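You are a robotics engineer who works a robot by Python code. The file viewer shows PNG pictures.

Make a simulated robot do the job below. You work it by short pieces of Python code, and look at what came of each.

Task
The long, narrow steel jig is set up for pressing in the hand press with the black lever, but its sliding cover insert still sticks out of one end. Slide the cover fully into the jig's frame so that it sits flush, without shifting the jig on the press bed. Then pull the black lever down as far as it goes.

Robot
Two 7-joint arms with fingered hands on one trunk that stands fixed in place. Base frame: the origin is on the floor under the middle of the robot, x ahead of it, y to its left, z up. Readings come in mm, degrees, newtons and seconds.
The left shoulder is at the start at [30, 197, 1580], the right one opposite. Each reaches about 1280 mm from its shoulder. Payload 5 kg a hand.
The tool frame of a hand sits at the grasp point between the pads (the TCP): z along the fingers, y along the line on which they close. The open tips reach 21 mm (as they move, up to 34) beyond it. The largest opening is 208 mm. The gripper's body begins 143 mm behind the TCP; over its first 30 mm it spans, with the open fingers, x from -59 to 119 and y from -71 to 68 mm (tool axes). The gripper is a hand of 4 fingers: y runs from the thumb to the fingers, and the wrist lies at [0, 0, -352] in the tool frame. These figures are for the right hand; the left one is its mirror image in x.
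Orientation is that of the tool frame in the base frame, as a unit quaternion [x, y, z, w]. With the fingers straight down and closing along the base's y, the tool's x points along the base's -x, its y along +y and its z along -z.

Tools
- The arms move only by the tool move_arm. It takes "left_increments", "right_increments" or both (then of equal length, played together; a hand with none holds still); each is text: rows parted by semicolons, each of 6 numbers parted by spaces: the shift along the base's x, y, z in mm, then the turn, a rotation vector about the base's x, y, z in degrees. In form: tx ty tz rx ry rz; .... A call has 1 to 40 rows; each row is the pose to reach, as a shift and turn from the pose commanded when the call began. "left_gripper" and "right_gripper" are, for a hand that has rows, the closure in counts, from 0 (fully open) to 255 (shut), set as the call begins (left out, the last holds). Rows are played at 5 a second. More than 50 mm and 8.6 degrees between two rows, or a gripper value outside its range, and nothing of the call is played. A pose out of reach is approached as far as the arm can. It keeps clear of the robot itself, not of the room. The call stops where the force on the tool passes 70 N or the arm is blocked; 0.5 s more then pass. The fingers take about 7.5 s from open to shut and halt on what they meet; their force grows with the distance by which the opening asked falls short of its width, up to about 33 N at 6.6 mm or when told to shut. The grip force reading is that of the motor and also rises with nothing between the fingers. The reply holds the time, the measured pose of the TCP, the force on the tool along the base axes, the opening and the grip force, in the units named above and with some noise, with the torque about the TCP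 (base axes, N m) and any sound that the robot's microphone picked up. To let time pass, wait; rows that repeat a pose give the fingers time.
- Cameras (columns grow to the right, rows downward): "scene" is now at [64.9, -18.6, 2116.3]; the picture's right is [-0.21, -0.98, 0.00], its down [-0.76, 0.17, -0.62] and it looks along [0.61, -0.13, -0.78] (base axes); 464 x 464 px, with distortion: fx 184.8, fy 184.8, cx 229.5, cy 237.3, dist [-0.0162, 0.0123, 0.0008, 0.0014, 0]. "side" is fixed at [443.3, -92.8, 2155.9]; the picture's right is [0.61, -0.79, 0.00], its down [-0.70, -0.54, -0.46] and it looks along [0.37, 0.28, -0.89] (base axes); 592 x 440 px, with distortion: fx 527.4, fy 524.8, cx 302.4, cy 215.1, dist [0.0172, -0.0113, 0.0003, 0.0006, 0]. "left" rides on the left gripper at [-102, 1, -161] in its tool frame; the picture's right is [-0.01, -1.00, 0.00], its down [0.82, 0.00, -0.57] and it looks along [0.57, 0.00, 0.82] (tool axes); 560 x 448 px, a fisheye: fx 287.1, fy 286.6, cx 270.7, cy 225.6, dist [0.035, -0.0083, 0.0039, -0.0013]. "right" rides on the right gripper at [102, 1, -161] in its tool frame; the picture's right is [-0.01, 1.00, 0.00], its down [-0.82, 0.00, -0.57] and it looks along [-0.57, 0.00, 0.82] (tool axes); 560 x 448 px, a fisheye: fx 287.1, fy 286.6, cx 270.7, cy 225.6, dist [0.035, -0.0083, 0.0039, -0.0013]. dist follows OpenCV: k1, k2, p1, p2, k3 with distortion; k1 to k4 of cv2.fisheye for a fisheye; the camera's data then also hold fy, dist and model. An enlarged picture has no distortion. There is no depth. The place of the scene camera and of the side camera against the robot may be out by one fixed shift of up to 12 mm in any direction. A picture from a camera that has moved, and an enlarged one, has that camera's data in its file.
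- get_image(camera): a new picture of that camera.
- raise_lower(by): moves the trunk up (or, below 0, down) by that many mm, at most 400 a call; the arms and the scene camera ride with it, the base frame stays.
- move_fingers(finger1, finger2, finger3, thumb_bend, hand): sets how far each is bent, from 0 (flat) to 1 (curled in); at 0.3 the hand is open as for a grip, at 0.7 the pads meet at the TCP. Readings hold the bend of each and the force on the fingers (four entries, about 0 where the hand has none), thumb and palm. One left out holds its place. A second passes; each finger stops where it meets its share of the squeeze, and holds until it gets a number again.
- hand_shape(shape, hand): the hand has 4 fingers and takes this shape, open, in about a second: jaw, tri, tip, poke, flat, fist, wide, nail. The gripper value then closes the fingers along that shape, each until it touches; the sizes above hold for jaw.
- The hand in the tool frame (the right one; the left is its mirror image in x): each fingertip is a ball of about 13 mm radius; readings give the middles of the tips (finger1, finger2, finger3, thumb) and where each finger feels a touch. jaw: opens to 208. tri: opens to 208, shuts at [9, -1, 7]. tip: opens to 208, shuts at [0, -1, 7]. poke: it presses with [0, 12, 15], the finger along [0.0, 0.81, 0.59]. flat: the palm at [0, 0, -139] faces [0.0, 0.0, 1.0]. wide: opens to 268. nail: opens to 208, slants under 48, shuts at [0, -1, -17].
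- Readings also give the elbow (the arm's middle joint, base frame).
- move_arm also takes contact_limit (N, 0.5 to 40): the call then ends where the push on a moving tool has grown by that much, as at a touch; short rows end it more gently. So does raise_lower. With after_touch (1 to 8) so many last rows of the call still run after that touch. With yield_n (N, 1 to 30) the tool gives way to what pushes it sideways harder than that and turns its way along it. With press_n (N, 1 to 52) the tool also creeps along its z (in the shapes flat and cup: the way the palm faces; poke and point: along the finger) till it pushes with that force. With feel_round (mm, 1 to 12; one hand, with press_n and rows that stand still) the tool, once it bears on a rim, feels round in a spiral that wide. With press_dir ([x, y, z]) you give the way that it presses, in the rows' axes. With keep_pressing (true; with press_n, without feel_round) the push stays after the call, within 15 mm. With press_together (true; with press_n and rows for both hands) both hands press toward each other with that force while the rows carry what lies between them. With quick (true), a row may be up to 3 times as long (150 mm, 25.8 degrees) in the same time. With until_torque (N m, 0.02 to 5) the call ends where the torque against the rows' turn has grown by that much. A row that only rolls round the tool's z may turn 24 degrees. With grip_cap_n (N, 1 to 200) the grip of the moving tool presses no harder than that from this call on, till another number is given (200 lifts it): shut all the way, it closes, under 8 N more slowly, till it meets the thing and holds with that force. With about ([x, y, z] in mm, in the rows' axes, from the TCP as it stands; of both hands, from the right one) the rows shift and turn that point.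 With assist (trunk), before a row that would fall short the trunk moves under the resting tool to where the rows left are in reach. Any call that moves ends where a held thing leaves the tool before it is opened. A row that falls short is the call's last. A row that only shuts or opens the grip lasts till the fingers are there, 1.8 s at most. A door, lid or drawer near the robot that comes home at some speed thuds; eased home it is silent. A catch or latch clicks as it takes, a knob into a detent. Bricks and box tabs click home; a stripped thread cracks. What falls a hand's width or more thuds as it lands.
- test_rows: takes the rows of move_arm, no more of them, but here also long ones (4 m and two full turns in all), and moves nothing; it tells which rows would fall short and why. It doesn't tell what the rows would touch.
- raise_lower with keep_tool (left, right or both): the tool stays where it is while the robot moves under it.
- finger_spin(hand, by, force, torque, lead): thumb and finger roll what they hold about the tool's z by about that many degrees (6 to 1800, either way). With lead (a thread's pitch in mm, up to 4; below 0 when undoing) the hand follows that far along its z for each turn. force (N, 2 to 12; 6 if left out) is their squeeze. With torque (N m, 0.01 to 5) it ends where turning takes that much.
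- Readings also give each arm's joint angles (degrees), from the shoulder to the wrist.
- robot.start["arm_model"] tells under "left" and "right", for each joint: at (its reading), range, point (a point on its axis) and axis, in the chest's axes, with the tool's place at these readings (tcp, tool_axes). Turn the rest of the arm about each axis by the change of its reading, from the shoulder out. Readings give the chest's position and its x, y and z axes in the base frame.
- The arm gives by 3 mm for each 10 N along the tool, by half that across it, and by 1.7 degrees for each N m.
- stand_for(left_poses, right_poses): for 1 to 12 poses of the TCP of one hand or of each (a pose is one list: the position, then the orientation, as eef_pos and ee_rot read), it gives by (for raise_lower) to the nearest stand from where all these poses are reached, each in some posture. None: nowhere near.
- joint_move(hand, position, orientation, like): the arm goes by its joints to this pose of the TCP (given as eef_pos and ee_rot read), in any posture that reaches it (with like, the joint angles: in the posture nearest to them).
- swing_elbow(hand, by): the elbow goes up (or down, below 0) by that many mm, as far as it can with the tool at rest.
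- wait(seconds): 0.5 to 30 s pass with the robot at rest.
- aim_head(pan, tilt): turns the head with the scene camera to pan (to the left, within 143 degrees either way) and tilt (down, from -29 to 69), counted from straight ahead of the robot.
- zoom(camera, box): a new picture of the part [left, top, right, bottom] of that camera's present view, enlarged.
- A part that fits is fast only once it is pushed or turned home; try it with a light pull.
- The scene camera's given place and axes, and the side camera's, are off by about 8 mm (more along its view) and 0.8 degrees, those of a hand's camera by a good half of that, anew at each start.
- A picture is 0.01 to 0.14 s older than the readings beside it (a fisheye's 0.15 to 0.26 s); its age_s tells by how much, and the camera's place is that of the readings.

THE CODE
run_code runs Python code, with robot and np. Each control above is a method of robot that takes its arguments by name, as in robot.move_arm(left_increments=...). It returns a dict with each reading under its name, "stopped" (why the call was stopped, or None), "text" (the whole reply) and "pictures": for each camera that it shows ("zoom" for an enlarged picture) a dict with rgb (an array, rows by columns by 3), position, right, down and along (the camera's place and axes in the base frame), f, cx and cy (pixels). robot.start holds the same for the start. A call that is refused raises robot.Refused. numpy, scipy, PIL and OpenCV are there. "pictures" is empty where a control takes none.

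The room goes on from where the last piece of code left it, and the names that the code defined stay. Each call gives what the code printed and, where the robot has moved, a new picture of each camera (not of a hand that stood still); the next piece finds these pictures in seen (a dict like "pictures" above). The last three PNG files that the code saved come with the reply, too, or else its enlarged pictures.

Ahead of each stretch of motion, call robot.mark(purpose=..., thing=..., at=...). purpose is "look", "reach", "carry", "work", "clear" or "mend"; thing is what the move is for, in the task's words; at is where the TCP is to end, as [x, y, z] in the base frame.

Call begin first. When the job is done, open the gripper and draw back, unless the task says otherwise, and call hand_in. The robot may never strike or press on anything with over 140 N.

Request:
begin()

```text
The code runs in /workdir/runs/start0.
time_s: 0.0
left_eef_pos: [592.9, 275.0, 1668.2]
left_ee_rot: [0.0, 1.0, 0.0, 0.0]
left_contact_force: [-0.3, -0.4, -0.9]
left_wrist_torque: [-0.01, 0.0, 0.02]
left_finger_gap: 207.8
left_grip_force: 0.0
left_shape: jaw
left_bend: [0.3, 0.3, 0.3, 0.3]
left_finger forces: [0.0, 0.0, 0.0, 0.0, 0.0, 0.1]
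left_fingertips: [[-36.8, 117.4, 8.4], [-0.4, 116.7, 7.9], [37.5, 117.2, 8.1], [-0.1, -119.7, 5.4]]
left_joint angles: [-8.8, 9.3, -0.7, 89.2, -19.9, 84.7, 100.5]
left_elbow: [146.9, 339.2, 2024.9]
right_eef_pos: [623.5, -190.1, 1578.4]
right_ee_rot: [0.0, 1.0, -0.001, -0.001]
right_contact_force: [0.2, 0.6, -0.1]
right_wrist_torque: [-0.04, 0.02, 0.02]
right_finger_gap: 207.9
right_grip_force: 0.2
right_shape: jaw
right_bend: [0.3, 0.3, 0.3, 0.3]
right_finger forces: [0.1, 0.1, 0.0, 0.1, 0.0, 0.0]
right_fingertips: [[37.7, 116.0, 9.2], [-0.1, 116.1, 9.4], [-37.1, 115.9, 9.3], [0.3, -118.6, 6.6]]
right_joint angles: [-9.1, 16.1, 3.8, 94.8, -21.4, 74.7, -70.5]
right_elbow: [198.8, -321.9, 2009.1]
trunk travel left (down, up): [-432.0, 58.0]
chest position: [5.4, 0.9, 1579.5]
chest axes: [[1.0, 0.0004, -0.0033], [-0.0004, 1.0, -0.0003], [0.0033, 0.0003, 1.0]]
head pan, tilt: [-12.4, 51.2]
at 0 s; pictures: scene, right, left, side
```

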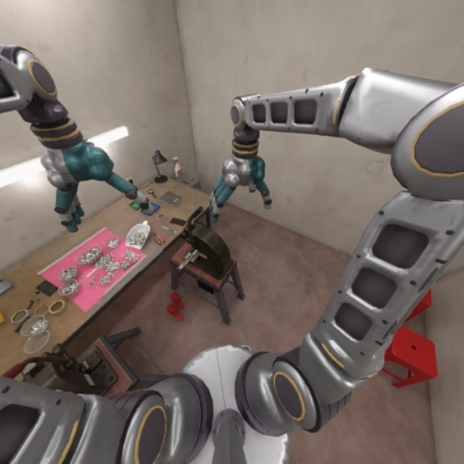

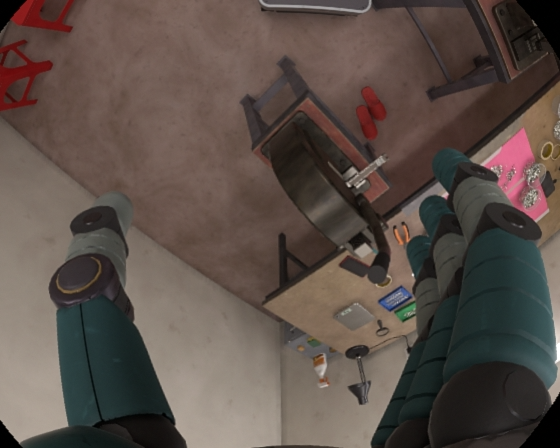

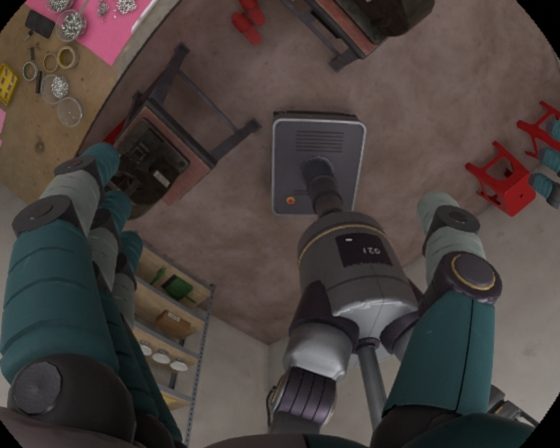

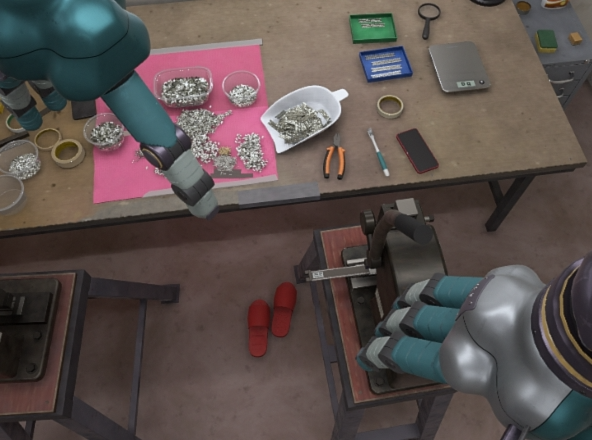

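```python
from PIL import Image
print(robot.start.keys())
for k,v in robot.start['pictures'].items():
    print(k,{a:b for a,b in v.items() if a!='rgb'})
Z={}
def zoom(cam,box,name):
    r=robot.zoom(camera=cam,box=box)
    p=r['pictures']['zoom']; Z[name]=p
    Image.fromarray(p['rgb']).save(name+'.png')
    print(name,p['rgb'].shape,{a:b for a,b in p.items() if a!='rgb'})
    return p
zoom('side',[290,180,450,340],'s1')
zoom('right',[260,110,430,290],'r1')
zoom('scene',[160,200,250,290],'c1')
```

```text
dict_keys(['stopped', 'text', 'time_s', 'left_eef_pos', 'left_ee_rot', 'left_contact_force', 'left_wrist_torque', 'left_finger_gap', 'left_grip_force', 'left_shape', 'left_bend', 'left_finger forces', 'left_fingertips', 'left_joint angles', 'left_elbow', 'right_eef_pos', 'right_ee_rot', 'right_contact_force', 'right_wrist_torque', 'right_finger_gap', 'right_grip_force', 'right_shape', 'right_bend', 'right_finger forces', 'right_fingertips', 'right_joint angles', 'right_elbow', 'trunk travel left (down, up)', 'chest position', 'chest axes', 'head pan, tilt', 'pictures', 'arm_model'])
scene {'position': array([  64.9,  -18.6, 2116.3]), 'right': array([-0.214 , -0.9768,  0.001 ]), 'down': array([-0.7632,  0.1666, -0.6244]), 'along': array([ 0.6097, -0.1344, -0.7811]), 'f': 184.8, 'cx': 229.5, 'cy': 237.3, 'fy': 184.8, 'dist': array([-0.0162,  0.0123,  0.0008,  0.0014,  0.    ]), 'model': 'radial', 'age_s': 0.037}
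right {'position': array([ 521.9, -189.8, 1739.8]), 'right': array([ 1.9e-03,  1.0e+00, -9.0e-04]), 'down': array([ 0.8216, -0.001 ,  0.5701]), 'along': array([ 0.5701, -0.0018, -0.8216]), 'f': 287.1, 'cx': 270.7, 'cy': 225.6, 'fy': 286.6, 'dist': array([ 0.035 , -0.0083,  0.0039, -0.0013]), 'model': 'fisheye', 'age_s': 0.176}
left {'position': array([ 694.7,  274. , 1828.6]), 'right': array([ 6.6e-03, -1.0e+00,  4.0e-04]), 'down': array([-0.8202, -0.0052,  0.572 ]), 'along': array([-0.572 , -0.0041, -0.8202]), 'f': 287.1, 'cx': 270.7, 'cy': 225.6, 'fy': 286.6, 'dist': array([ 0.035 , -0.0083,  0.0039, -0.0013]), 'model': 'fisheye', 'age_s': 0.236}
side {'position': array([ 443.3,  -92.8, 2155.9]), 'right': array([ 0.6075, -0.7943,  0.    ]), 'down': array([-0.7036, -0.5382, -0.464 ]), 'along': array([ 0.3685,  0.2819, -0.8858]), 'f': 527.4, 'cx': 302.4, 'cy': 215.1, 'fy': 524.8, 'dist': array([ 0.0172, -0.0113,  0.0003,  0.0006,  0.    ]), 'model': 'radial', 'age_s': 0.033}
s1 (444, 592, 3) {'position': array([ 443.3,  -92.8, 2155.9]), 'right': array([ 0.6075, -0.7943,  0.    ]), 'down': array([-0.7036, -0.5382, -0.464 ]), 'along': array([ 0.3685,  0.2819, -0.8858]), 'f': 1457.6, 'cx': 109.5, 'cy': 97.3, 'age_s': 0.033}
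r1 (560, 560, 3) {'position': array([ 521.9, -189.8, 1739.8]), 'right': array([ 1.9e-03,  1.0e+00, -9.0e-04]), 'down': array([ 0.8216, -0.001 ,  0.5701]), 'along': array([ 0.5701, -0.0018, -0.8216]), 'f': 773.3, 'cx': 44.2, 'cy': 364.6, 'age_s': 0.176}
c1 (464, 464, 3) {'position': array([  64.9,  -18.6, 2116.3]), 'right': array([-0.214 , -0.9768,  0.001 ]), 'down': array([-0.7632,  0.1666, -0.6244]), 'along': array([ 0.6097, -0.1344, -0.7811]), 'f': 949.8, 'cx': 358.6, 'cy': 192.4, 'age_s': 0.037}
at 0 s; pictures: s1.png, r1.png, c1.png
```

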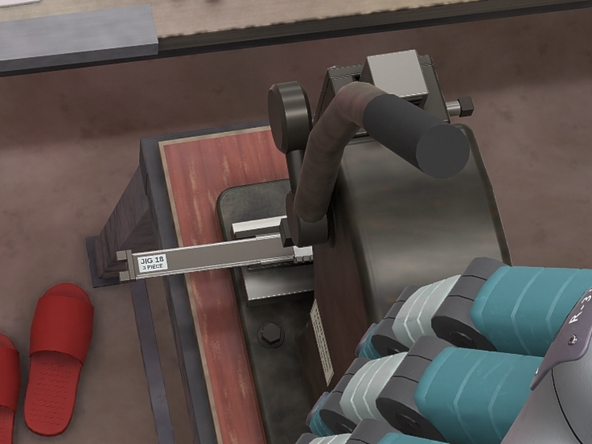

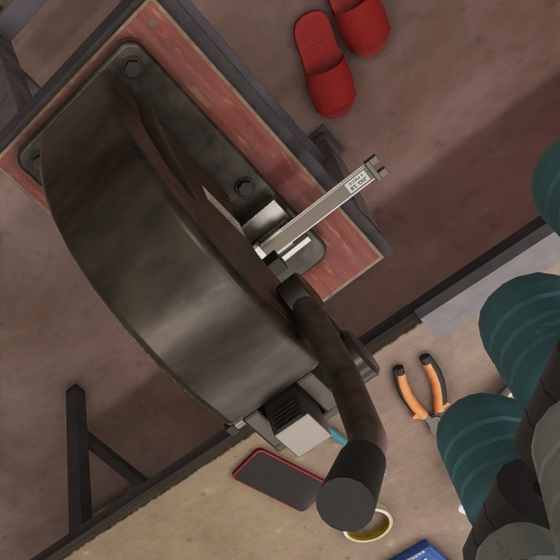

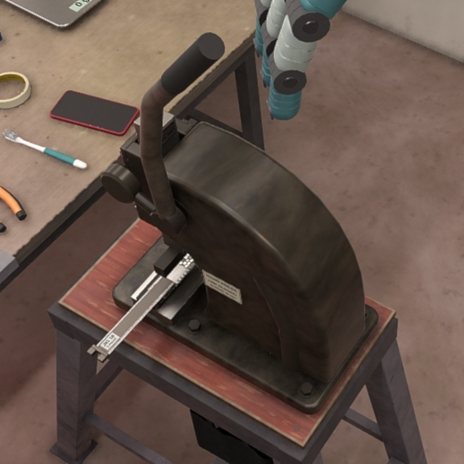

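```python
zoom('side',[300,230,399,304],'s2')
zoom('right',[325,135,400,210],'r2')
zoom('scene',[170,235,215,280],'c2')
```

```text
s2 (444, 592, 3) {'position': array([ 443.3,  -92.8, 2155.9]), 'right': array([ 0.6075, -0.7943,  0.    ]), 'down': array([-0.7036, -0.5382, -0.464 ]), 'along': array([ 0.3685,  0.2819, -0.8858]), 'f': 3148.6, 'cx': 15.0, 'cy': -89.4, 'age_s': 0.033}
r2 (560, 560, 3) {'position': array([ 521.9, -189.8, 1739.8]), 'right': array([ 1.9e-03,  1.0e+00, -9.0e-04]), 'down': array([ 0.8216, -0.001 ,  0.5701]), 'along': array([ 0.5701, -0.0018, -0.8216]), 'f': 1837.9, 'cx': -351.7, 'cy': 650.1, 'age_s': 0.176}
c2 (464, 464, 3) {'position': array([  64.9,  -18.6, 2116.3]), 'right': array([-0.214 , -0.9768,  0.001 ]), 'down': array([-0.7632,  0.1666, -0.6244]), 'along': array([ 0.6097, -0.1344, -0.7811]), 'f': 1897.7, 'cx': 612.7, 'cy': 24.0, 'age_s': 0.037}
at 0 s; pictures: s2.png, r2.png, c2.png
```

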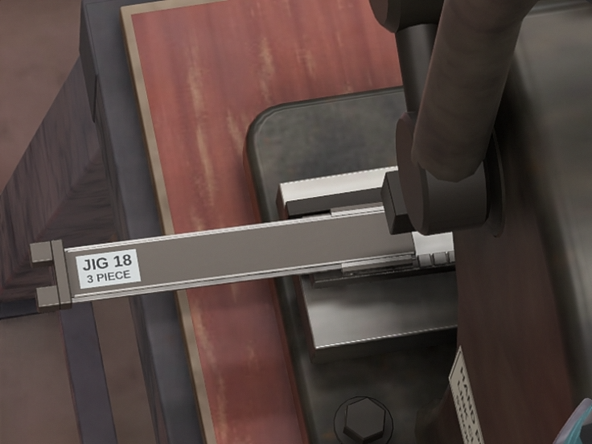

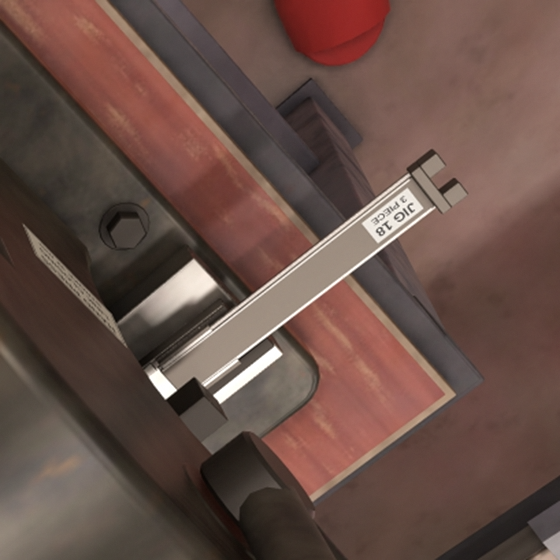

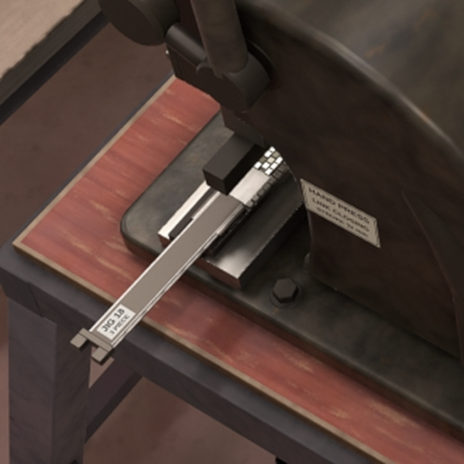

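```python
zoom('scene',[10,320,140,420],'c3')
zoom('left',[80,70,260,240],'l1')
zoom('scene',[172,203,222,253],'c4')
```

```text
c3 (464, 464, 3) {'position': array([  64.9,  -18.6, 2116.3]), 'right': array([-0.214 , -0.9768,  0.001 ]), 'down': array([-0.7632,  0.1666, -0.6244]), 'along': array([ 0.6097, -0.1344, -0.7811]), 'f': 663.6, 'cx': 786.9, 'cy': -243.8, 'age_s': 0.037}
l1 (560, 560, 3) {'position': array([ 694.7,  274. , 1828.6]), 'right': array([ 6.6e-03, -1.0e+00,  4.0e-04]), 'down': array([-0.8202, -0.0052,  0.572 ]), 'along': array([-0.572 , -0.0041, -0.8202]), 'f': 678.2, 'cx': 585.2, 'cy': 499.4, 'age_s': 0.236}
c4 (464, 464, 3) {'position': array([  64.9,  -18.6, 2116.3]), 'right': array([-0.214 , -0.9768,  0.001 ]), 'down': array([-0.7632,  0.1666, -0.6244]), 'along': array([ 0.6097, -0.1344, -0.7811]), 'f': 1707.9, 'cx': 533.1, 'cy': 318.3, 'age_s': 0.037}
at 0 s; pictures: c3.png, l1.png, c4.png
```

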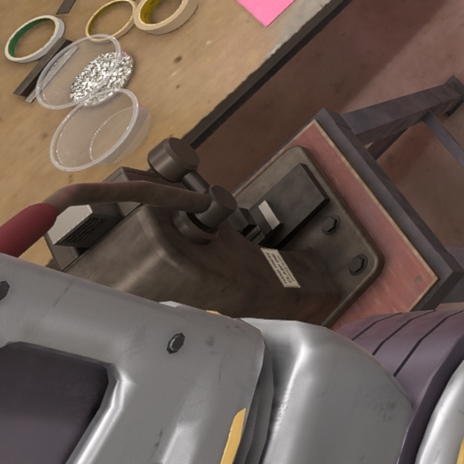

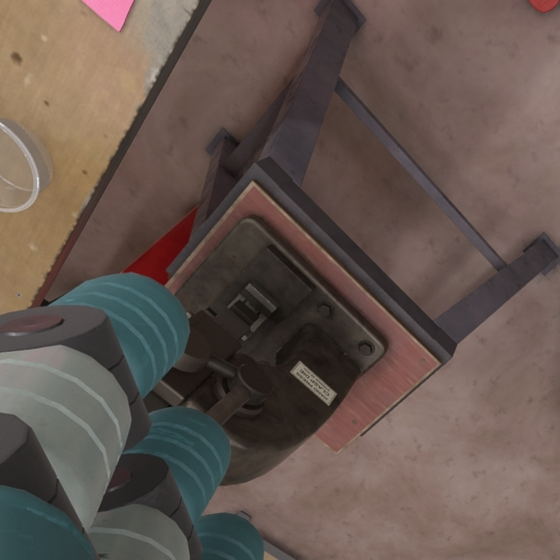

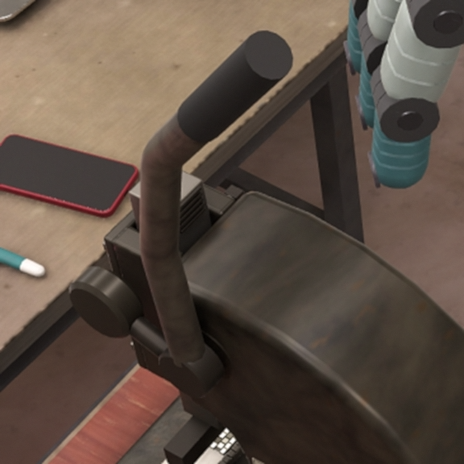

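```python
import cv2
np.set_printoptions(precision=1,suppress=True)
def ray(p,uv):
    u,v=uv
    if p.get('model')=='fisheye':
        K=np.array([[p['f'],0,p['cx']],[0,p['fy'],p['cy']],[0,0,1]])
        x,y=cv2.fisheye.undistortPoints(np.array([[[u,v]]],float),K,np.array(p['dist'])).ravel()
    elif p.get('model')=='radial':
        K=np.array([[p['f'],0,p['cx']],[0,p['fy'],p['cy']],[0,0,1]])
        x,y=cv2.undistortPoints(np.array([[[u,v]]],float),K,np.array(p['dist'])).ravel()
    else:
        x=(u-p['cx'])/p['f'];y=(v-p['cy'])/p['f']
    d=x*p['right']+y*p['down']+p['along']
    return np.array(p['position'],float),d/np.linalg.norm(d)
def proj(p,X):
    X=np.atleast_2d(np.array(X,float))-p['position']
    c=np.stack([X@p['right'],X@p['down'],X@p['along']],1)
    if p.get('model')=='fisheye':
        K=np.array([[p['f'],0,p['cx']],[0,p['fy'],p['cy']],[0,0,1]])
        return cv2.fisheye.projectPoints(c[None],np.zeros(3),np.zeros(3),K,np.array(p['dist']))[0].reshape(-1,2)
    if p.get('model')=='radial':
        K=np.array([[p['f'],0,p['cx']],[0,p['fy'],p['cy']],[0,0,1]])
        return cv2.projectPoints(c,np.zeros(3),np.zeros(3),K,np.array(p['dist']))[0].reshape(-1,2)
    return np.stack([p['cx']+p['f']*c[:,0]/c[:,2],p['cy']+p['f']*c[:,1]/c[:,2]],1)
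def tri(obs):
    A=np.zeros((3,3));b=np.zeros(3);rs=[]
    for n,uv in obs:
        o,d=ray(Z[n],uv);rs.append((o,d))
        M=np.eye(3)-np.outer(d,d);A+=M;b+=M@o
    X=np.linalg.solve(A,b)
    return X,np.array([np.linalg.norm(np.cross(X-o,d)) for o,d in rs])
def onz(n,uv,z):
    o,d=ray(Z[n],uv);return o+d*(z-o[2])/d[2]
P={
'levend':[('s1',(443,151)),('r1',(345,504)),('c4',(268,54))],
'prongFar':[('s2',(41,251)),('r2',(456,192)),('c2',(78,340))],
'prongNear':[('s2',(47,296)),('r2',(433,163)),('c2',(100,354))],
'label':[('s2',(108,270)),('r2',(391,216)),('c2',(116,321))],
'bolt':[('s2',(365,417)),('r2',(124,232)),('c2',(284,288))],
'woodcorner':[('s2',(121,7)),('r2',(455,395)),('c2',(13,244))],
'coverInnerNear':[('s2',(414,256)),('r2',(160,368)),('c2',(243,204))],
'plateNearCorner':[('s2',(314,348)),('r2',(194,259)),('c2',(239,280))],
'railFarCorner':[('s2',(280,184)),('r2',(283,356)),('c2',(158,231))],
}
for k,o in P.items():
    print(k,*tri(o))
    for i,j in [(0,1),(0,2),(1,2)]: print('    ',*tri([o[i],o[j]]))
print(robot.start['arm_model'])
```

```text
levend [ 827.1  -27.  1433.3] [2.  1.9 2.1]
     [ 825.2  -28.  1437.7] [1.4 1.4]
     [ 833.2  -27.5 1425.1] [0.3 0.3]
     [ 823.9  -26.9 1435.6] [1.5 1.5]
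prongFar [871.7 227.8 807.8] [7.6 6.1 4.9]
     [852.4 205.7 869.1] [0.2 0.2]
     [880.2 230.2 784.5] [4.7 4.7]
     [876.2 234.6 799. ] [3.6 3.6]
prongNear [856.3 212.2 806.8] [7.3 6.3 4.7]
     [837.7 191.1 868.6] [0.4 0.4]
     [864.2 214.2 784.1] [4.4 4.4]
     [860.4 218.6 798.5] [3.8 3.8]
label [885.6 198.8 803. ] [7.5 6.7 4.9]
     [864.3 177.2 868.1] [1. 1.]
     [892.  200.1 783. ] [4.8 4.8]
     [892.1 206.2 791.3] [4. 4.]
bolt [912.6  69.6 761.1] [6.9 5.9 4. ]
     [886.6  54.4 836.1] [0.3 0.3]
     [919.3  69.  742.5] [4.2 4.2]
     [917.9  74.9 751.2] [3.3 3.3]
woodcorner [1025.5  292.6  732.6] [7.6 7.8 6. ]
     [997.7 266.6 799.7] [0.8 0.8]
     [1036.9  296.8  704.7] [4.6 4.6]
     [1034.3  301.5  719.1] [5.4 5.4]
coverInnerNear [977.4  91.4 798.4] [7.1 6.2 4.6]
     [949.6  75.8 866.3] [0.8 0.8]
     [986.6  91.4 776.6] [4.3 4.3]
     [983.9  97.2 787.6] [3.9 3.9]
plateNearCorner [920.2 105.1 776.9] [6.7 7.8 5.1]
     [893.4  87.6 854.2] [0.2 0.2]
     [929.3 105.  751.9] [3.2 3.2]
     [925.3 110.4 767.6] [5.5 5.5]
railFarCorner [974.4 163.3 786.7] [7.2 7.  5.2]
     [947.6 143.7 854.2] [0.3 0.3]
     [983.  164.5 764.4] [4.4 4.4]
     [982.5 170.4 773.9] [4.5 4.5]
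{'left': {'at': [-8.76, 9.27, -0.65, 89.22, -19.85, 84.66, 100.53], 'range': [[-129.0, 129.0], [-84.0, 118.0], [-147.0, 147.0], [2.0, 147.0], [-164.0, 164.0], [-115.0, 115.0], [-172.0, 172.0]], 'point': [[25.3, 135.4, -165.4], [24.8, 196.4, 1.9], [47.2, 241.6, 136.2], [141.6, 339.1, 445.4], [286.1, 327.2, 473.4], [580.2, 272.7, 447.1], [580.6, 272.7, 377.1]], 'axis': [[-0.0031, 0.3426, 0.9395], [0.1534, 0.9285, -0.3381], [-0.1561, -0.3151, -0.9362], [0.1423, 0.9307, -0.337], [-0.9795, 0.1815, 0.0876], [0.1823, 0.9832, 0.0014], [-0.0056, -0.0003, 1.0]], 'slides': [False, False, False, False, False, False, False], 'tcp': [582.2, 272.8, 94.9], 'tool_axes': [[-1.0, -0.0004, -0.0056], [-0.0004, 1.0, 0.0003], [0.0056, 0.0003, -1.0]]}, 'right': {'at': [-9.07, 16.11, 3.82, 94.81, -21.41, 74.7, -70.54], 'range': [[-129.0, 129.0], [-84.0, 118.0], [-147.0, 147.0], [2.0, 147.0], [-164.0, 164.0], [-115.0, 115.0], [-172.0, 172.0]], 'point': [[25.3, -136.3, -165.4], [24.8, -197.4, 1.7], [63.7, -238.8, 133.5], [194.7, -322.6, 433.2], [338.4, -288.4, 435.4], [611.9, -191.8, 357.7], [612.3, -191.7, 287.7]], 'axis': [[0.0031, 0.3432, -0.9393], [-0.1588, 0.9275, 0.3384], [0.2709, -0.2886, 0.9183], [-0.2217, 0.9096, 0.3513], [0.9108, 0.3219, -0.2588], [-0.3336, 0.9427, -0.0015], [0.0055, 0.0004, -1.0]], 'slides': [False, False, False, False, False, False, False], 'tcp': [613.9, -191.6, 5.6], 'tool_axes': [[-1.0, -0.0005, -0.0055], [-0.0005, 1.0, 0.0004], [0.0055, 0.0004, -1.0]]}}
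at 0 s; pictures: none, as the robot has not moved
```

```python
from scipy.spatial.transform import Rotation as Rot
from PIL import ImageDraw
S=robot.start
def tips(r,h):
    R=Rot.from_quat(r[h+'_ee_rot']);return R.apply(np.array(r[h+'_fingertips']))+np.array(r[h+'_eef_pos'])
def draw(name,pts,rad=None,out=None,p=None):
    p=p or Z[name];im=Image.fromarray(p['rgb']).copy();d=ImageDraw.Draw(im)
    for X in np.atleast_2d(pts):
        u,v=proj(p,X)[0]
        r=3 if rad is None else rad*p['f']/((X-p['position'])@p['along'])
        if r>0: d.ellipse([u-r,v-r,u+r,v+r],outline=(255,255,0))
    im.save((out or name)+'.png')
T=np.vstack([tips(S,'left'),tips(S,'right')])
zoom('side',[150,160,420,400],'s3');draw('s3',T,13)
zoom('scene',[50,150,290,340],'c5');draw('c5',T,13)
zoom('right',[230,30,460,200],'r3')
```

```text
s3 (444, 592, 3) {'position': array([ 443.3,  -92.8, 2155.9]), 'right': array([ 0.6, -0.8,  0. ]), 'down': array([-0.7, -0.5, -0.5]), 'along': array([ 0.4,  0.3, -0.9]), 'f': 972.5, 'cx': 328.0, 'cy': 102.1, 'age_s': 0.033}
c5 (464, 464, 3) {'position': array([  64.9,  -18.6, 2116.3]), 'right': array([-0.2, -1. ,  0. ]), 'down': array([-0.8,  0.2, -0.6]), 'along': array([ 0.6, -0.1, -0.8]), 'f': 354.8, 'cx': 347.4, 'cy': 217.3, 'age_s': 0.037}
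r3 (560, 560, 3) {'position': array([ 521.9, -189.8, 1739.8]), 'right': array([ 0.,  1., -0.]), 'down': array([ 0.8, -0. ,  0.6]), 'along': array([ 0.6, -0. , -0.8]), 'f': 514.1, 'cx': 85.5, 'cy': 548.4, 'age_s': 0.176}
at 0 s; pictures: s3.png, c5.png, r3.png
```

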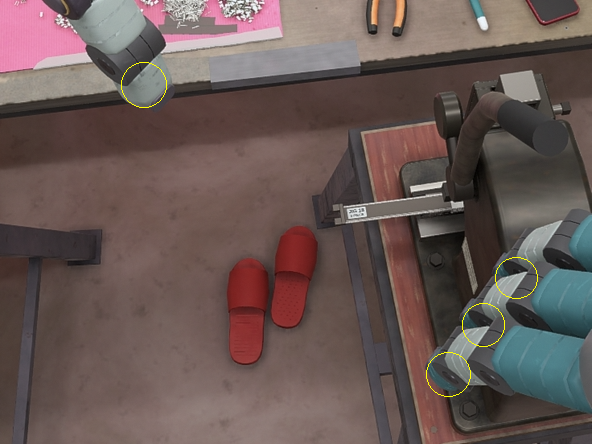

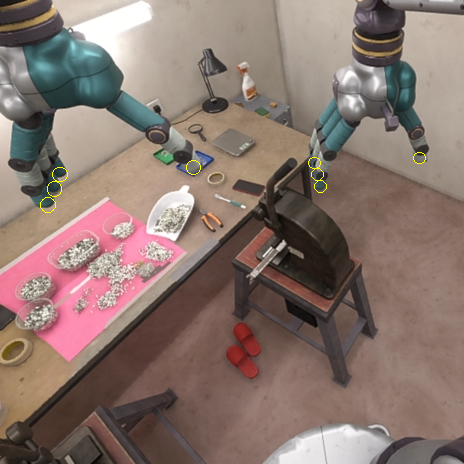

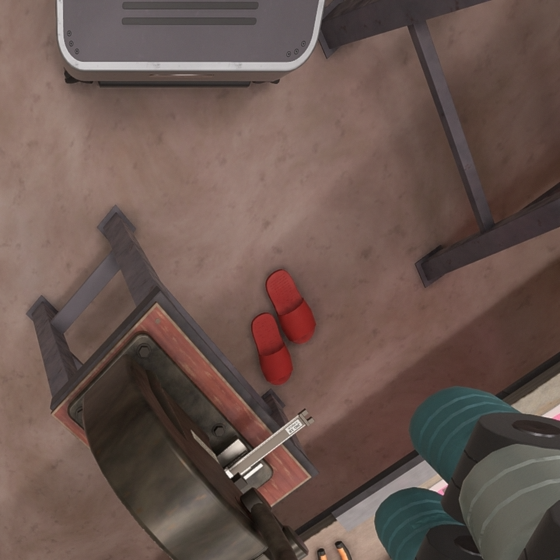

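```python
zoom('left',[160,0,400,150],'l2')
zoom('scene',[120,260,250,350],'c6')
zoom('side',[340,190,450,290],'s4')
```

```text
l2 (560, 560, 3) {'position': array([ 694.7,  274. , 1828.6]), 'right': array([ 0., -1.,  0.]), 'down': array([-0.8, -0. ,  0.6]), 'along': array([-0.6, -0. , -0.8]), 'f': 501.8, 'cx': 254.7, 'cy': 613.9, 'age_s': 0.236}
c6 (464, 464, 3) {'position': array([  64.9,  -18.6, 2116.3]), 'right': array([-0.2, -1. ,  0. ]), 'down': array([-0.8,  0.2, -0.6]), 'along': array([ 0.6, -0.1, -0.8]), 'f': 655.2, 'cx': 391.2, 'cy': -9.1, 'age_s': 0.037}
s4 (444, 592, 3) {'position': array([ 443.3,  -92.8, 2155.9]), 'right': array([ 0.6, -0.8,  0. ]), 'down': array([-0.7, -0.5, -0.5]), 'along': array([ 0.4,  0.3, -0.9]), 'f': 2331.8, 'cx': -112.9, 'cy': 111.5, 'age_s': 0.033}
at 0 s; pictures: l2.png, c6.png, s4.png
```

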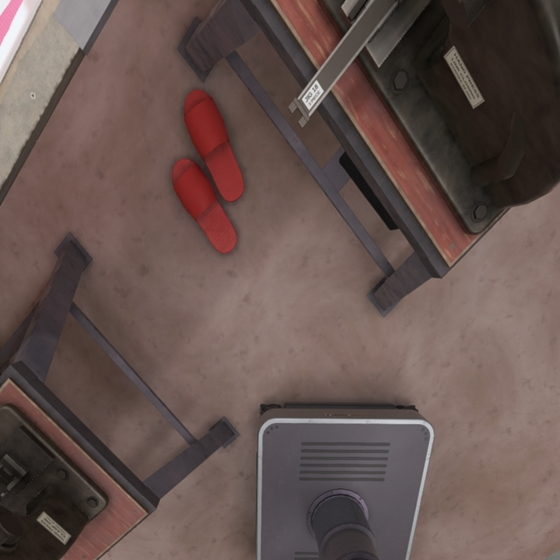

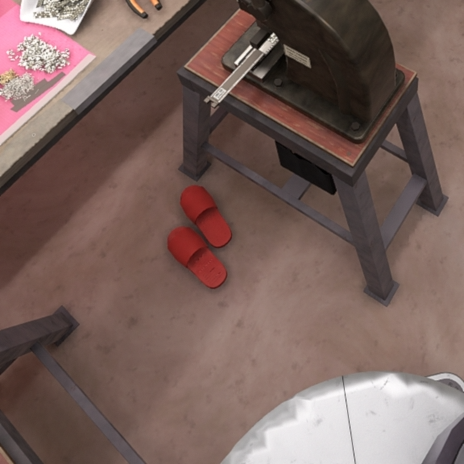

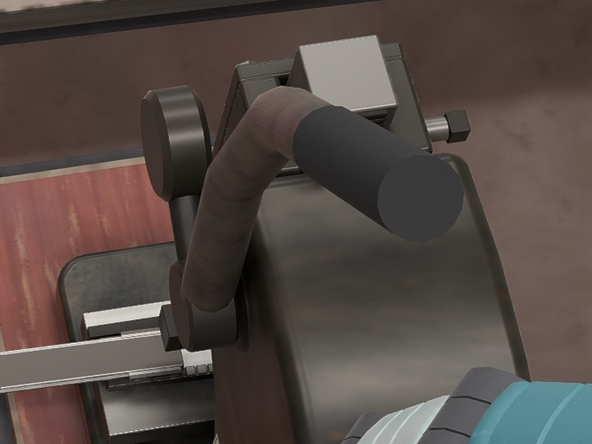

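```python
zoom('left',[275,0,365,60],'l3')
from scipy.optimize import least_squares
P={
'levend':[('s4',(420,197)),('r1',(345,504)),('c4',(268,54))],
'prongFar':[('s2',(41,251)),('r2',(456,192)),('c2',(78,340)),('l2',(292,107))],
'prongNear':[('s2',(47,296)),('r2',(433,163)),('c2',(100,354)),('l2',(302,120))],
'label':[('s2',(108,270)),('r2',(391,216)),('c2',(116,321)),('l2',(313,95))],
'bolt':[('s2',(365,417)),('r2',(124,232)),('c2',(284,288)),('l2',(401,78))],
'bolt2':[('s3',(470,409)),('r1',(132,68)),('c1',(307,387)),('l2',(480,211))],
'woodcorner':[('s2',(121,7)),('r2',(455,395)),('c2',(13,244))],
'woodcorner2':[('r3',(157,303)),('c1',(303,446)),('l2',(450,267))],
'woodcorner3':[('r3',(53,410)),('c1',(393,309))],
'coverInnerNear':[('s2',(414,256)),('r2',(160,368)),('c2',(243,204))],
'plateNearCorner':[('s2',(314,348)),('r2',(194,259)),('c2',(239,280))],
'railFarCorner':[('s2',(280,184)),('r2',(283,356)),('c2',(158,231))],
'f_a':[('s3',(102,229)),('r3',(425,288)),('c6',(62,305)),('l2',(70,232))],
'f_b':[('s3',(100,264)),('r3',(415,264)),('c6',(79,324)),('l2',(92,260))],
'f_c':[('r3',(114,205)),('c6',(387,305)),('l2',(385,316))],
'heel1':[('s3',(284,327)),('r3',(262,313)),('c6',(227,244)),('l2',(237,200))],
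'heel2':[('s3',(245,364)),('r3',(275,270)),('c6',(222,285)),('l2',(230,252))],
}
def camkey(p): return tuple(np.round(p['position'],0))+tuple(np.round(p['along'],2))
def BA(P,known={},zfix={},sig=None):
    cams=sorted({n[0] for o in P.values() for n,_ in o})
    names=list(P)
    X0=np.array([tri(P[k])[0] if len(P[k])>1 else known[k] for k in names])
    rays={(k,n):ray(Z[n],uv) for k in names for n,uv in P[k]}
    def res(x):
        c=x[:6*len(cams)].reshape(-1,6);X=x[6*len(cams):].reshape(-1,3);r=[]
        for i,cn in enumerate(cams):
            sp,sr=(9,0.6) if cn in 'sc' else (3.5,0.35)
            r+=list(c[i,:3]/sp)+list(c[i,3:]/sr)
        for j,k in enumerate(names):
            for n,uv in P[k]:
                i=cams.index(n[0]);o,d=rays[k,n]
                o=o+c[i,:3];d=Rot.from_rotvec(np.radians(c[i,3:])).apply(d)
                e=X[j]-o;e/=np.linalg.norm(e)
                r+=list((e-d)/max(1.5/Z[n]['f'],0.0008))
            if k in known: r+=list((X[j]-known[k])/2)
            if k in zfix: r.append((X[j,2]-zfix[k])/3)
        return np.array(r)
    s=least_squares(res,np.r_[np.zeros(6*len(cams)),X0.ravel()],loss='soft_l1')
    c=s.x[:6*len(cams)].reshape(-1,6);X=s.x[6*len(cams):].reshape(-1,3)
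    print('cost',s.cost)
    for cn,cc in zip(cams,c): print(cn,cc[:3],np.round(cc[3:],2).tolist())
    for k,x in zip(names,X): print(k,x)
    return dict(zip(cams,c)),dict(zip(names,X))
P['lth']=[('s3',(150,83))];P['rth']=[('c5',(422,150))];P['rf1']=[('c4',(399,162))]
C,X=BA(P,known={'lth':T[3],'rth':T[7],'rf1':T[4]},zfix={'f_a':5,'f_b':5,'f_c':5})
```

```text
l3 (560, 560, 3) {'position': array([ 694.7,  274. , 1828.6]), 'right': array([ 0., -1.,  0.]), 'down': array([-0.8, -0. ,  0.6]), 'along': array([-0.6, -0. , -0.8]), 'f': 1369.9, 'cx': -22.8, 'cy': 1418.8, 'age_s': 0.236}
cost 16.432405572807166
c [-5.3  3.5 -5.9] [-0.19, -0.3, -0.11]
l [-3.1  2.3 -0.9] [0.4, 0.36, -0.15]
r [ 0.6 -1.8 -4.1] [-0.24, 0.25, 0.04]
s [-6.1 -4.2  1.4] [0.53, -0.09, -0.34]
levend [ 829.5  -27.1 1425.4]
prongFar [873.8 229.4 797.6]
prongNear [858.4 213.8 796.6]
label [887.7 199.9 793.4]
bolt [911.9  68.9 756.8]
bolt2 [757.7 -90.9 761.2]
woodcorner [1030.7  295.3  719.1]
woodcorner2 [681.8 -68.9 722.3]
woodcorner3 [ 866.3 -257.8  764.3]
coverInnerNear [978.6  91.3 790.9]
plateNearCorner [921.1 105.4 770.3]
railFarCorner [977.3 164.2 776.7]
f_a [755.4 825.5   5.1]
f_b [690.4 771.6   5.1]
f_c [ 547.7 -119.2    5.1]
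heel1 [825.2 337.   24.5]
heel2 [710.7 358.7  10. ]
lth [ 593.1  155.  1662.7]
rth [ 624.  -309.7 1573.7]
rf1 [ 585.9  -72.8 1569. ]
at 0 s; pictures: l3.png
```

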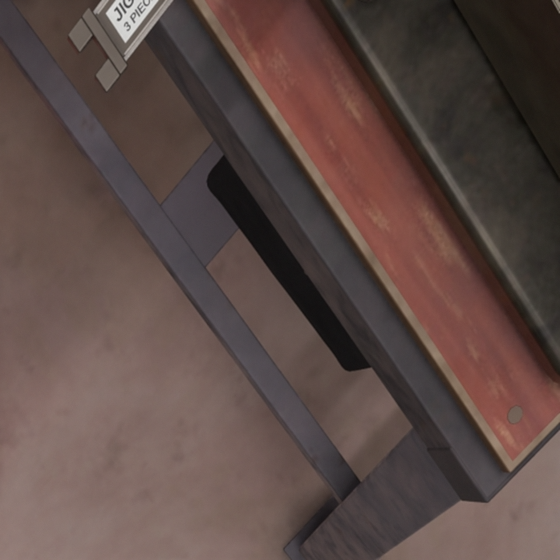

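```python
def corr(p,c):
    q=dict(p);R=Rot.from_rotvec(np.radians(c[3:]))
    q['position']=p['position']+c[:3]
    for a in('right','down','along'): q[a]=R.apply(p[a])
    return q
zoom('left',[200,0,480,20],'l4')
zoom('scene',[178,238,208,268],'c7')
zoom('right',[345,185,410,290],'r4')
for n in list(Z):
    if n[0] in 'scrl': Z[n.upper()]=corr(Z[n],C[n[0]])
ang=np.radians(46.2)
U=np.array([np.cos(ang),np.sin(ang),0]);V=np.array([-U[1],U[0],0]);W=np.array([0,0,1.])
O=np.array([978.6,91.3,0])
def loc(X): d=np.array(X)-O;return np.stack([d@U,d@V,d@W],-1)
def glob(l): l=np.array(l,float);return O+l@np.array([U,V,W])
for k in X: print(k,loc(X[k]))
```

```text
l4 (560, 560, 3) {'position': array([ 694.7,  274. , 1828.6]), 'right': array([ 0., -1.,  0.]), 'down': array([-0.8, -0. ,  0.6]), 'along': array([-0.6, -0. , -0.8]), 'f': 380.7, 'cx': 118.9, 'cy': 683.9, 'age_s': 0.236}
c7 (464, 464, 3) {'position': array([  64.9,  -18.6, 2116.3]), 'right': array([-0.2, -1. ,  0. ]), 'down': array([-0.8,  0.2, -0.6]), 'along': array([ 0.6, -0.1, -0.8]), 'f': 2846.6, 'cx': 794.8, 'cy': -10.2, 'age_s': 0.037}
r4 (560, 560, 3) {'position': array([ 521.9, -189.8, 1739.8]), 'right': array([ 0.,  1., -0.]), 'down': array([ 0.8, -0. ,  0.6]), 'along': array([ 0.6, -0. , -0.8]), 'f': 1400.5, 'cx': -277.1, 'cy': 215.0, 'age_s': 0.176}
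levend [-188.7   25.6 1425.4]
prongFar [ 27.1 171.2 797.6]
prongNear [  5.2 171.6 796.6]
label [ 15.4 140.8 793.4]
bolt [-62.3  32.6 756.8]
bolt2 [-284.4   33.4  761.2]
woodcorner [183.3 103.6 719.1]
woodcorner2 [-321.   103.3  722.3]
woodcorner3 [-329.6 -160.6  764.3]
coverInnerNear [  0.   -0.  790.9]
plateNearCorner [-29.6  51.2 770.3]
railFarCorner [ 51.7  51.4 776.7]
f_a [375.4 669.2   5.1]
f_b [291.5 678.9   5.1]
f_c [-450.2  165.3    5.1]
heel1 [ 71.2 280.7  24.5]
heel2 [  7.5 378.5  10. ]
lth [-220.8  322.3 1662.7]
rth [-534.8  -21.6 1573.7]
rf1 [-390.3  169.8 1569. ]
at 0 s; pictures: l4.png, c7.png, r4.png
```

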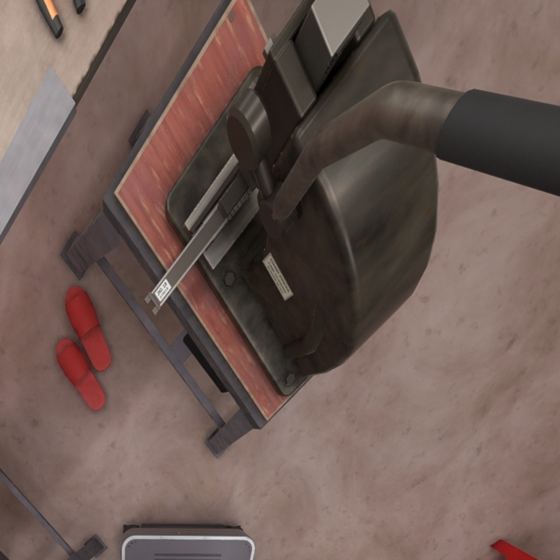

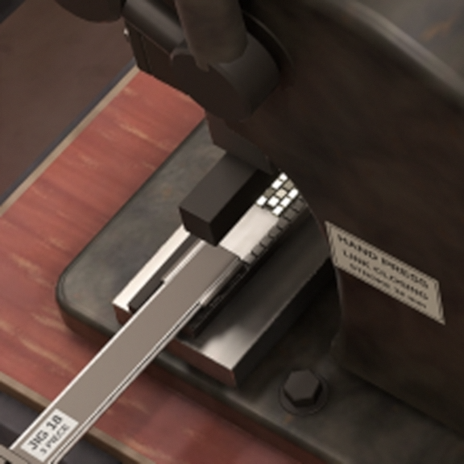

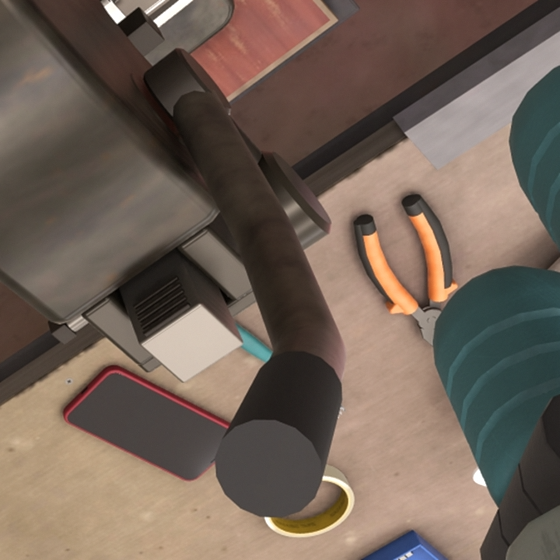

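```python
Q={
'gripstart':[('L4',(453,125)),('C4',(196,122)),('S4',(327,140)),('R4',(300,385))],
'bend':[('L4',(385,108)),('C4',(163,155)),('S4',(275,118))],
'rodbase':[('L4',(280,210)),('C4',(188,352)),('S4',(207,292)),('R4',(196,108))],
'cw':[('L4',(248,125)),('C4',(104,302)),('S4',(175,145)),('R4',(292,195))],
'punchTopNear':[('C7',(212,219)),('S2',(393,213)),('R4',(118,25))],
'punchTopFar':[('C7',(178,205)),('S2',(386,172)),('R4',(143,57))],
'punchBotNear':[('C7',(218,246)),('S2',(392,233)),('R4',(139,7))],
'ramA':[('S4',(299,46)),('R4',(238,338)),('C4',(130,192))],
'ramB':[('S4',(394,103)),('R4',(141,345)),('C4',(204,181))],
'bodyTopFrontR':[('S4',(455,157)),('R4',(62,322)),('C4',(248,193)),('L4',(392,13))],
}
for k,o in Q.items():
    x,e=tri(o);X[k]=x;print(k,x,loc(x),e)
for n,uv,z in [('S2',(342,265),790),('S2',(331,211),790),('S2',(412,232),792),('S2',(414,256),792),('S2',(62,240),797),('S2',(71,303),797),('S2',(30,243),797),('S2',(38,307),797),('S2',(66,249),792),('S2',(72,298),792),('S2',(285,203),780),('S2',(315,283),775)]:
    print(n,uv,loc(onz(n,uv,z)))
zoom('side',[335,250,385,288],'s5')
zoom('right',[335,160,375,200],'r5')
```

```text
gripstart [ 875.2   23.3 1336.9] [-120.6   27.5 1336.9] [0.9 0.7 1.4 1.1]
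bend [ 904.4   53.9 1281. ] [ -78.3   27.6 1281. ] [1.3 2.9 2.2]
rodbase [ 915.    68.4 1056.5] [ -60.6   30.  1056.5] [2.6 0.7 1.  1.2]
cw [ 972.2  128.1 1066.1] [  22.1   30.1 1066.1] [4.  0.5 2.3 4.6]
punchTopNear [987.7 100.7 812.6] [ 13.1  -0.  812.6] [5.3 8.9 8.8]
punchTopFar [1004.6  118.   815.2] [ 37.3  -0.3 815.2] [1.9 8.8 9.2]
punchBotNear [968.6 100.7 823.1] [ -0.2  13.7 823.1] [0.8 0.6 0.5]
ramA [1024.4   92.9 1129.3] [  32.8  -31.9 1129.3] [1.2 1.9 1.4]
ramB [1021.7   36.1 1135.1] [ -10.   -69.3 1135.1] [1.8 0.7 2.4]
bodyTopFrontR [1032.1    1.  1103. ] [ -28.2 -101.1 1103. ] [0.5 0.5 1.7 1.2]
S2 (342, 265) [  1.1  33.5 790. ]
S2 (331, 211) [ 28.4  33.  790. ]
S2 (412, 232) [ 11.2  -1.7 792. ]
S2 (414, 256) [ -0.6   0.  792. ]
S2 (62, 240) [ 31.6 160.1 797. ]
S2 (71, 303) [  0.3 161.2 797. ]
S2 (30, 243) [ 32.5 175.  797. ]
S2 (38, 307) [  0.8 176.5 797. ]
S2 (66, 249) [ 28.8 158.7 792. ]
S2 (72, 298) [  4.5 160.  792. ]
S2 (285, 203) [ 39.8  51.9 780. ]
S2 (315, 283) [ -0.   45.3 775. ]
s5 (444, 592, 3) {'position': array([ 443.3,  -92.8, 2155.9]), 'right': array([ 0.6, -0.8,  0. ]), 'down': array([-0.7, -0.5, -0.5]), 'along': array([ 0.4,  0.3, -0.9]), 'f': 6127.9, 'cx': -372.5, 'cy': -406.9, 'age_s': 0.033}
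r5 (560, 560, 3) {'position': array([ 521.9, -189.8, 1739.8]), 'right': array([ 0.,  1., -0.]), 'down': array([ 0.8, -0. ,  0.6]), 'along': array([ 0.6, -0. , -0.8]), 'f': 2089.0, 'cx': -360.0, 'cy': 627.5, 'age_s': 0.176}
at 0 s; pictures: s5.png, r5.png
```

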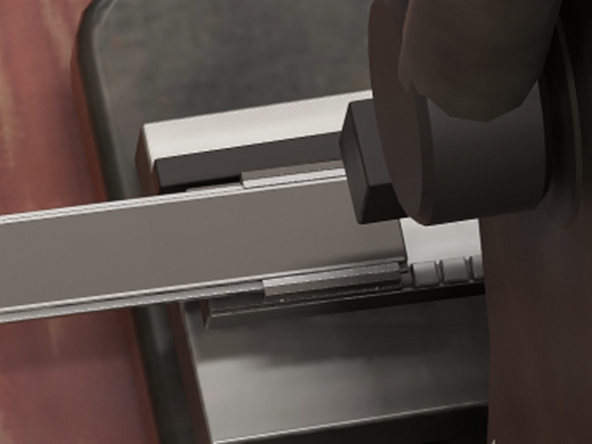

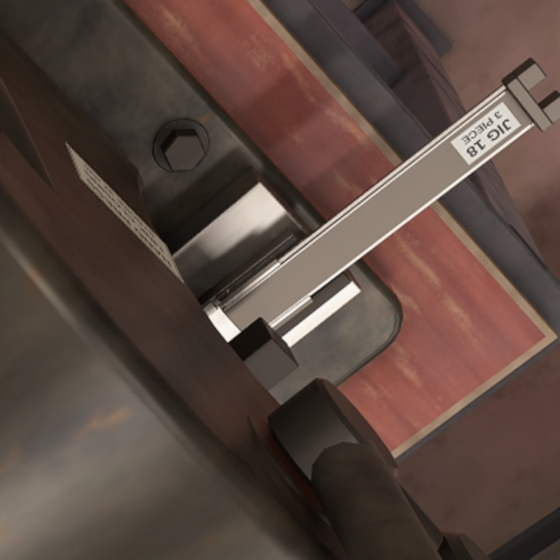

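```python
zoom('left',[40,120,220,300],'l5')
zoom('scene',[0,330,110,420],'c8')
zoom('scene',[190,245,215,270],'c9')
for n in ['l5','c8','c9']: Z[n.upper()]=corr(Z[n],C[n[0]])
for k,o in {'hub2':[('C3',(215,207)),('L1',(243,388))],'b21':[('C3',(330,224)),('L1',(324,311))],'b22':[('C3',(358,264)),('L1',(366,349))]}.items():
    x,e=tri(o);print(k,x,loc(x),e)
AM=S['arm_model']
def fk(h,q,r=None,full=False):
    r=r or S
    m=AM[h];Rm=np.eye(3);t=np.zeros(3);pts=[]
    for i in range(7):
        p=np.array(m['point'][i]);a=np.array(m['axis'][i]);a=a/np.linalg.norm(a)
        pts.append(Rm@p+t)
        Ri=Rot.from_rotvec(a*np.radians(q[i]-m['at'][i])).as_matrix()
        t=Rm@(p-Ri@p)+t;Rm=Rm@Ri
    Cc=np.array(r['chest axes']).T;c0=np.array(r['chest position'])
    P_=Cc@(Rm@np.array(m['tcp'])+t)+c0;R_=Cc@Rm@np.array(m['tool_axes']).T
    if full: return P_,R_,np.array(pts)@Cc.T+c0
    return P_,R_
print(fk('left',S['left_joint angles'],full=True))
def ik(h,P_,R_,q0,r=None):
    lo,hi=np.array(AM[h]['range']).T
    def f(q):
        p,R=fk(h,q,r)
        return np.r_[p-P_,300*Rot.from_matrix(R@R_.T).as_rotvec(),0.01*(q-q0)]
    s=least_squares(f,np.clip(q0,lo+1.1,hi-1.1),bounds=(lo+1,hi-1))
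    return s.x,np.linalg.norm(s.fun[:6])
def Rpush(th,lean):
    R0=np.array([-U,V,-W]).T
    return (Rot.from_rotvec(-V*np.radians(lean))*Rot.from_rotvec(-U*np.radians(th))).as_matrix()@R0
for th,lean in [(45,0),(45,15),(40,20),(50,25),(54,30)]:
    R_=Rpush(th,lean);print(th,lean,'z',np.round(R_[:,2]@np.array([U,V,W]).T,2).tolist())
    q=np.array(S['left_joint angles'])
    for v in (230,65):
        q,e=ik('left',glob([16,v,800]),R_,q);print('  ',q,round(e,1),fk('left',q,full=True)[2][[3,5]].round().tolist())
    print(robot.stand_for(left_poses=[list(glob([16,v,800]))+list(Rot.from_matrix(R_).as_quat()) for v in (230,65)])['text'])
```

```text
l5 (560, 560, 3) {'position': array([ 694.7,  274. , 1828.6]), 'right': array([ 0., -1.,  0.]), 'down': array([-0.8, -0. ,  0.6]), 'along': array([-0.6, -0. , -0.8]), 'f': 631.5, 'cx': 672.4, 'cy': 328.4, 'age_s': 0.236}
c8 (464, 464, 3) {'position': array([  64.9,  -18.6, 2116.3]), 'right': array([-0.2, -1. ,  0. ]), 'down': array([-0.8,  0.2, -0.6]), 'along': array([ 0.6, -0.1, -0.8]), 'f': 790.5, 'cx': 976.2, 'cy': -354.2, 'age_s': 0.037}
c9 (464, 464, 3) {'position': array([  64.9,  -18.6, 2116.3]), 'right': array([-0.2, -1. ,  0. ]), 'down': array([-0.8,  0.2, -0.6]), 'along': array([ 0.6, -0.1, -0.8]), 'f': 2894.0, 'cx': 655.3, 'cy': -85.2, 'age_s': 0.037}
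hub2 [ 309.8  710.1 1045.1] [ -16.3  911.  1045.1] [4.3 4.3]
b21 [308.7 700.8 766.6] [-23.7 905.4 766.6] [0.4 0.4]
b22 [243.1 646.6 764.1] [-108.2  915.2  764.1] [0.2 0.2]
(array([ 587.8,  274.3, 1672.3]), array([[-1., -0.,  0.],
       [-0.,  1.,  0.],
       [-0.,  0., -1.]]), array([[  30.1,  136.3, 1414. ],
       [  30.1,  197.3, 1581.3],
       [  53. ,  242.5, 1715.5],
       [ 148.6,  340.1, 2024.3],
       [ 293.2,  328.3, 2051.8],
       [ 587.2,  273.9, 2024.5],
       [ 587.3,  274. , 1954.5]]))
45 0 z [0.0, -0.71, -0.71]
   [51.6 97.7 35.4 58.1 -6.1 17.1 77.4] 0.0 [[341.0, 494.0, 1368.0], [644.0, 434.0, 1049.0]]
   [ 31.  109.6  36.   27.5  -4.2  26.7  85.6] 0.0 [[419.0, 323.0, 1329.0], [763.0, 320.0, 1049.0]]
by: -400.0
45 15 z [0.18, -0.71, -0.68]
   [ 56.5  98.7  38.5  68.8 -34.3  -1.4  89.7] 0.0 [[311.0, 514.0, 1353.0], [599.0, 388.0, 1041.0]]
   [ 37.6 106.9  40.1  46.8 -30.2   3.4  94.7] 0.0 [[402.0, 375.0, 1335.0], [718.0, 274.0, 1041.0]]
by: -300.0
40 20 z [0.26, -0.64, -0.72]
   [ 44.1  91.6  20.6  73.4 -34.2 -15.7 107. ] 0.0 [[383.0, 481.0, 1421.0], [596.0, 352.0, 1054.0]]
   [ 27.5 100.8  19.8  51.6 -26.2  -7.5 111.2] 0.0 [[447.0, 342.0, 1391.0], [715.0, 238.0, 1054.0]]
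by: -300.0
50 25 z [0.27, -0.77, -0.58]
   [ 48.3  95.7  20.3  69.4 -66.9 -24.1 130.2] 0.0 [[355.0, 489.0, 1381.0], [563.0, 380.0, 1005.0]]
   [ 34.3 105.6  25.7  49.2 -68.1 -15.5 138.1] 0.0 [[413.0, 364.0, 1344.0], [682.0, 266.0, 1005.0]]
by: -300.0
54 30 z [0.29, -0.81, -0.51]
   [ 45.6  97.   13.6  67.  -68.7 -34.2 133.1] 0.0 [[366.0, 472.0, 1375.0], [546.0, 385.0, 979.0]]
   [ 32.1 106.8  18.2  46.9 -68.1 -25.2 141.1] 0.0 [[415.0, 349.0, 1337.0], [665.0, 270.0, 979.0]]
by: -300.0
at 0 s; pictures: scene, side, l5.png, c8.png, c9.png
```

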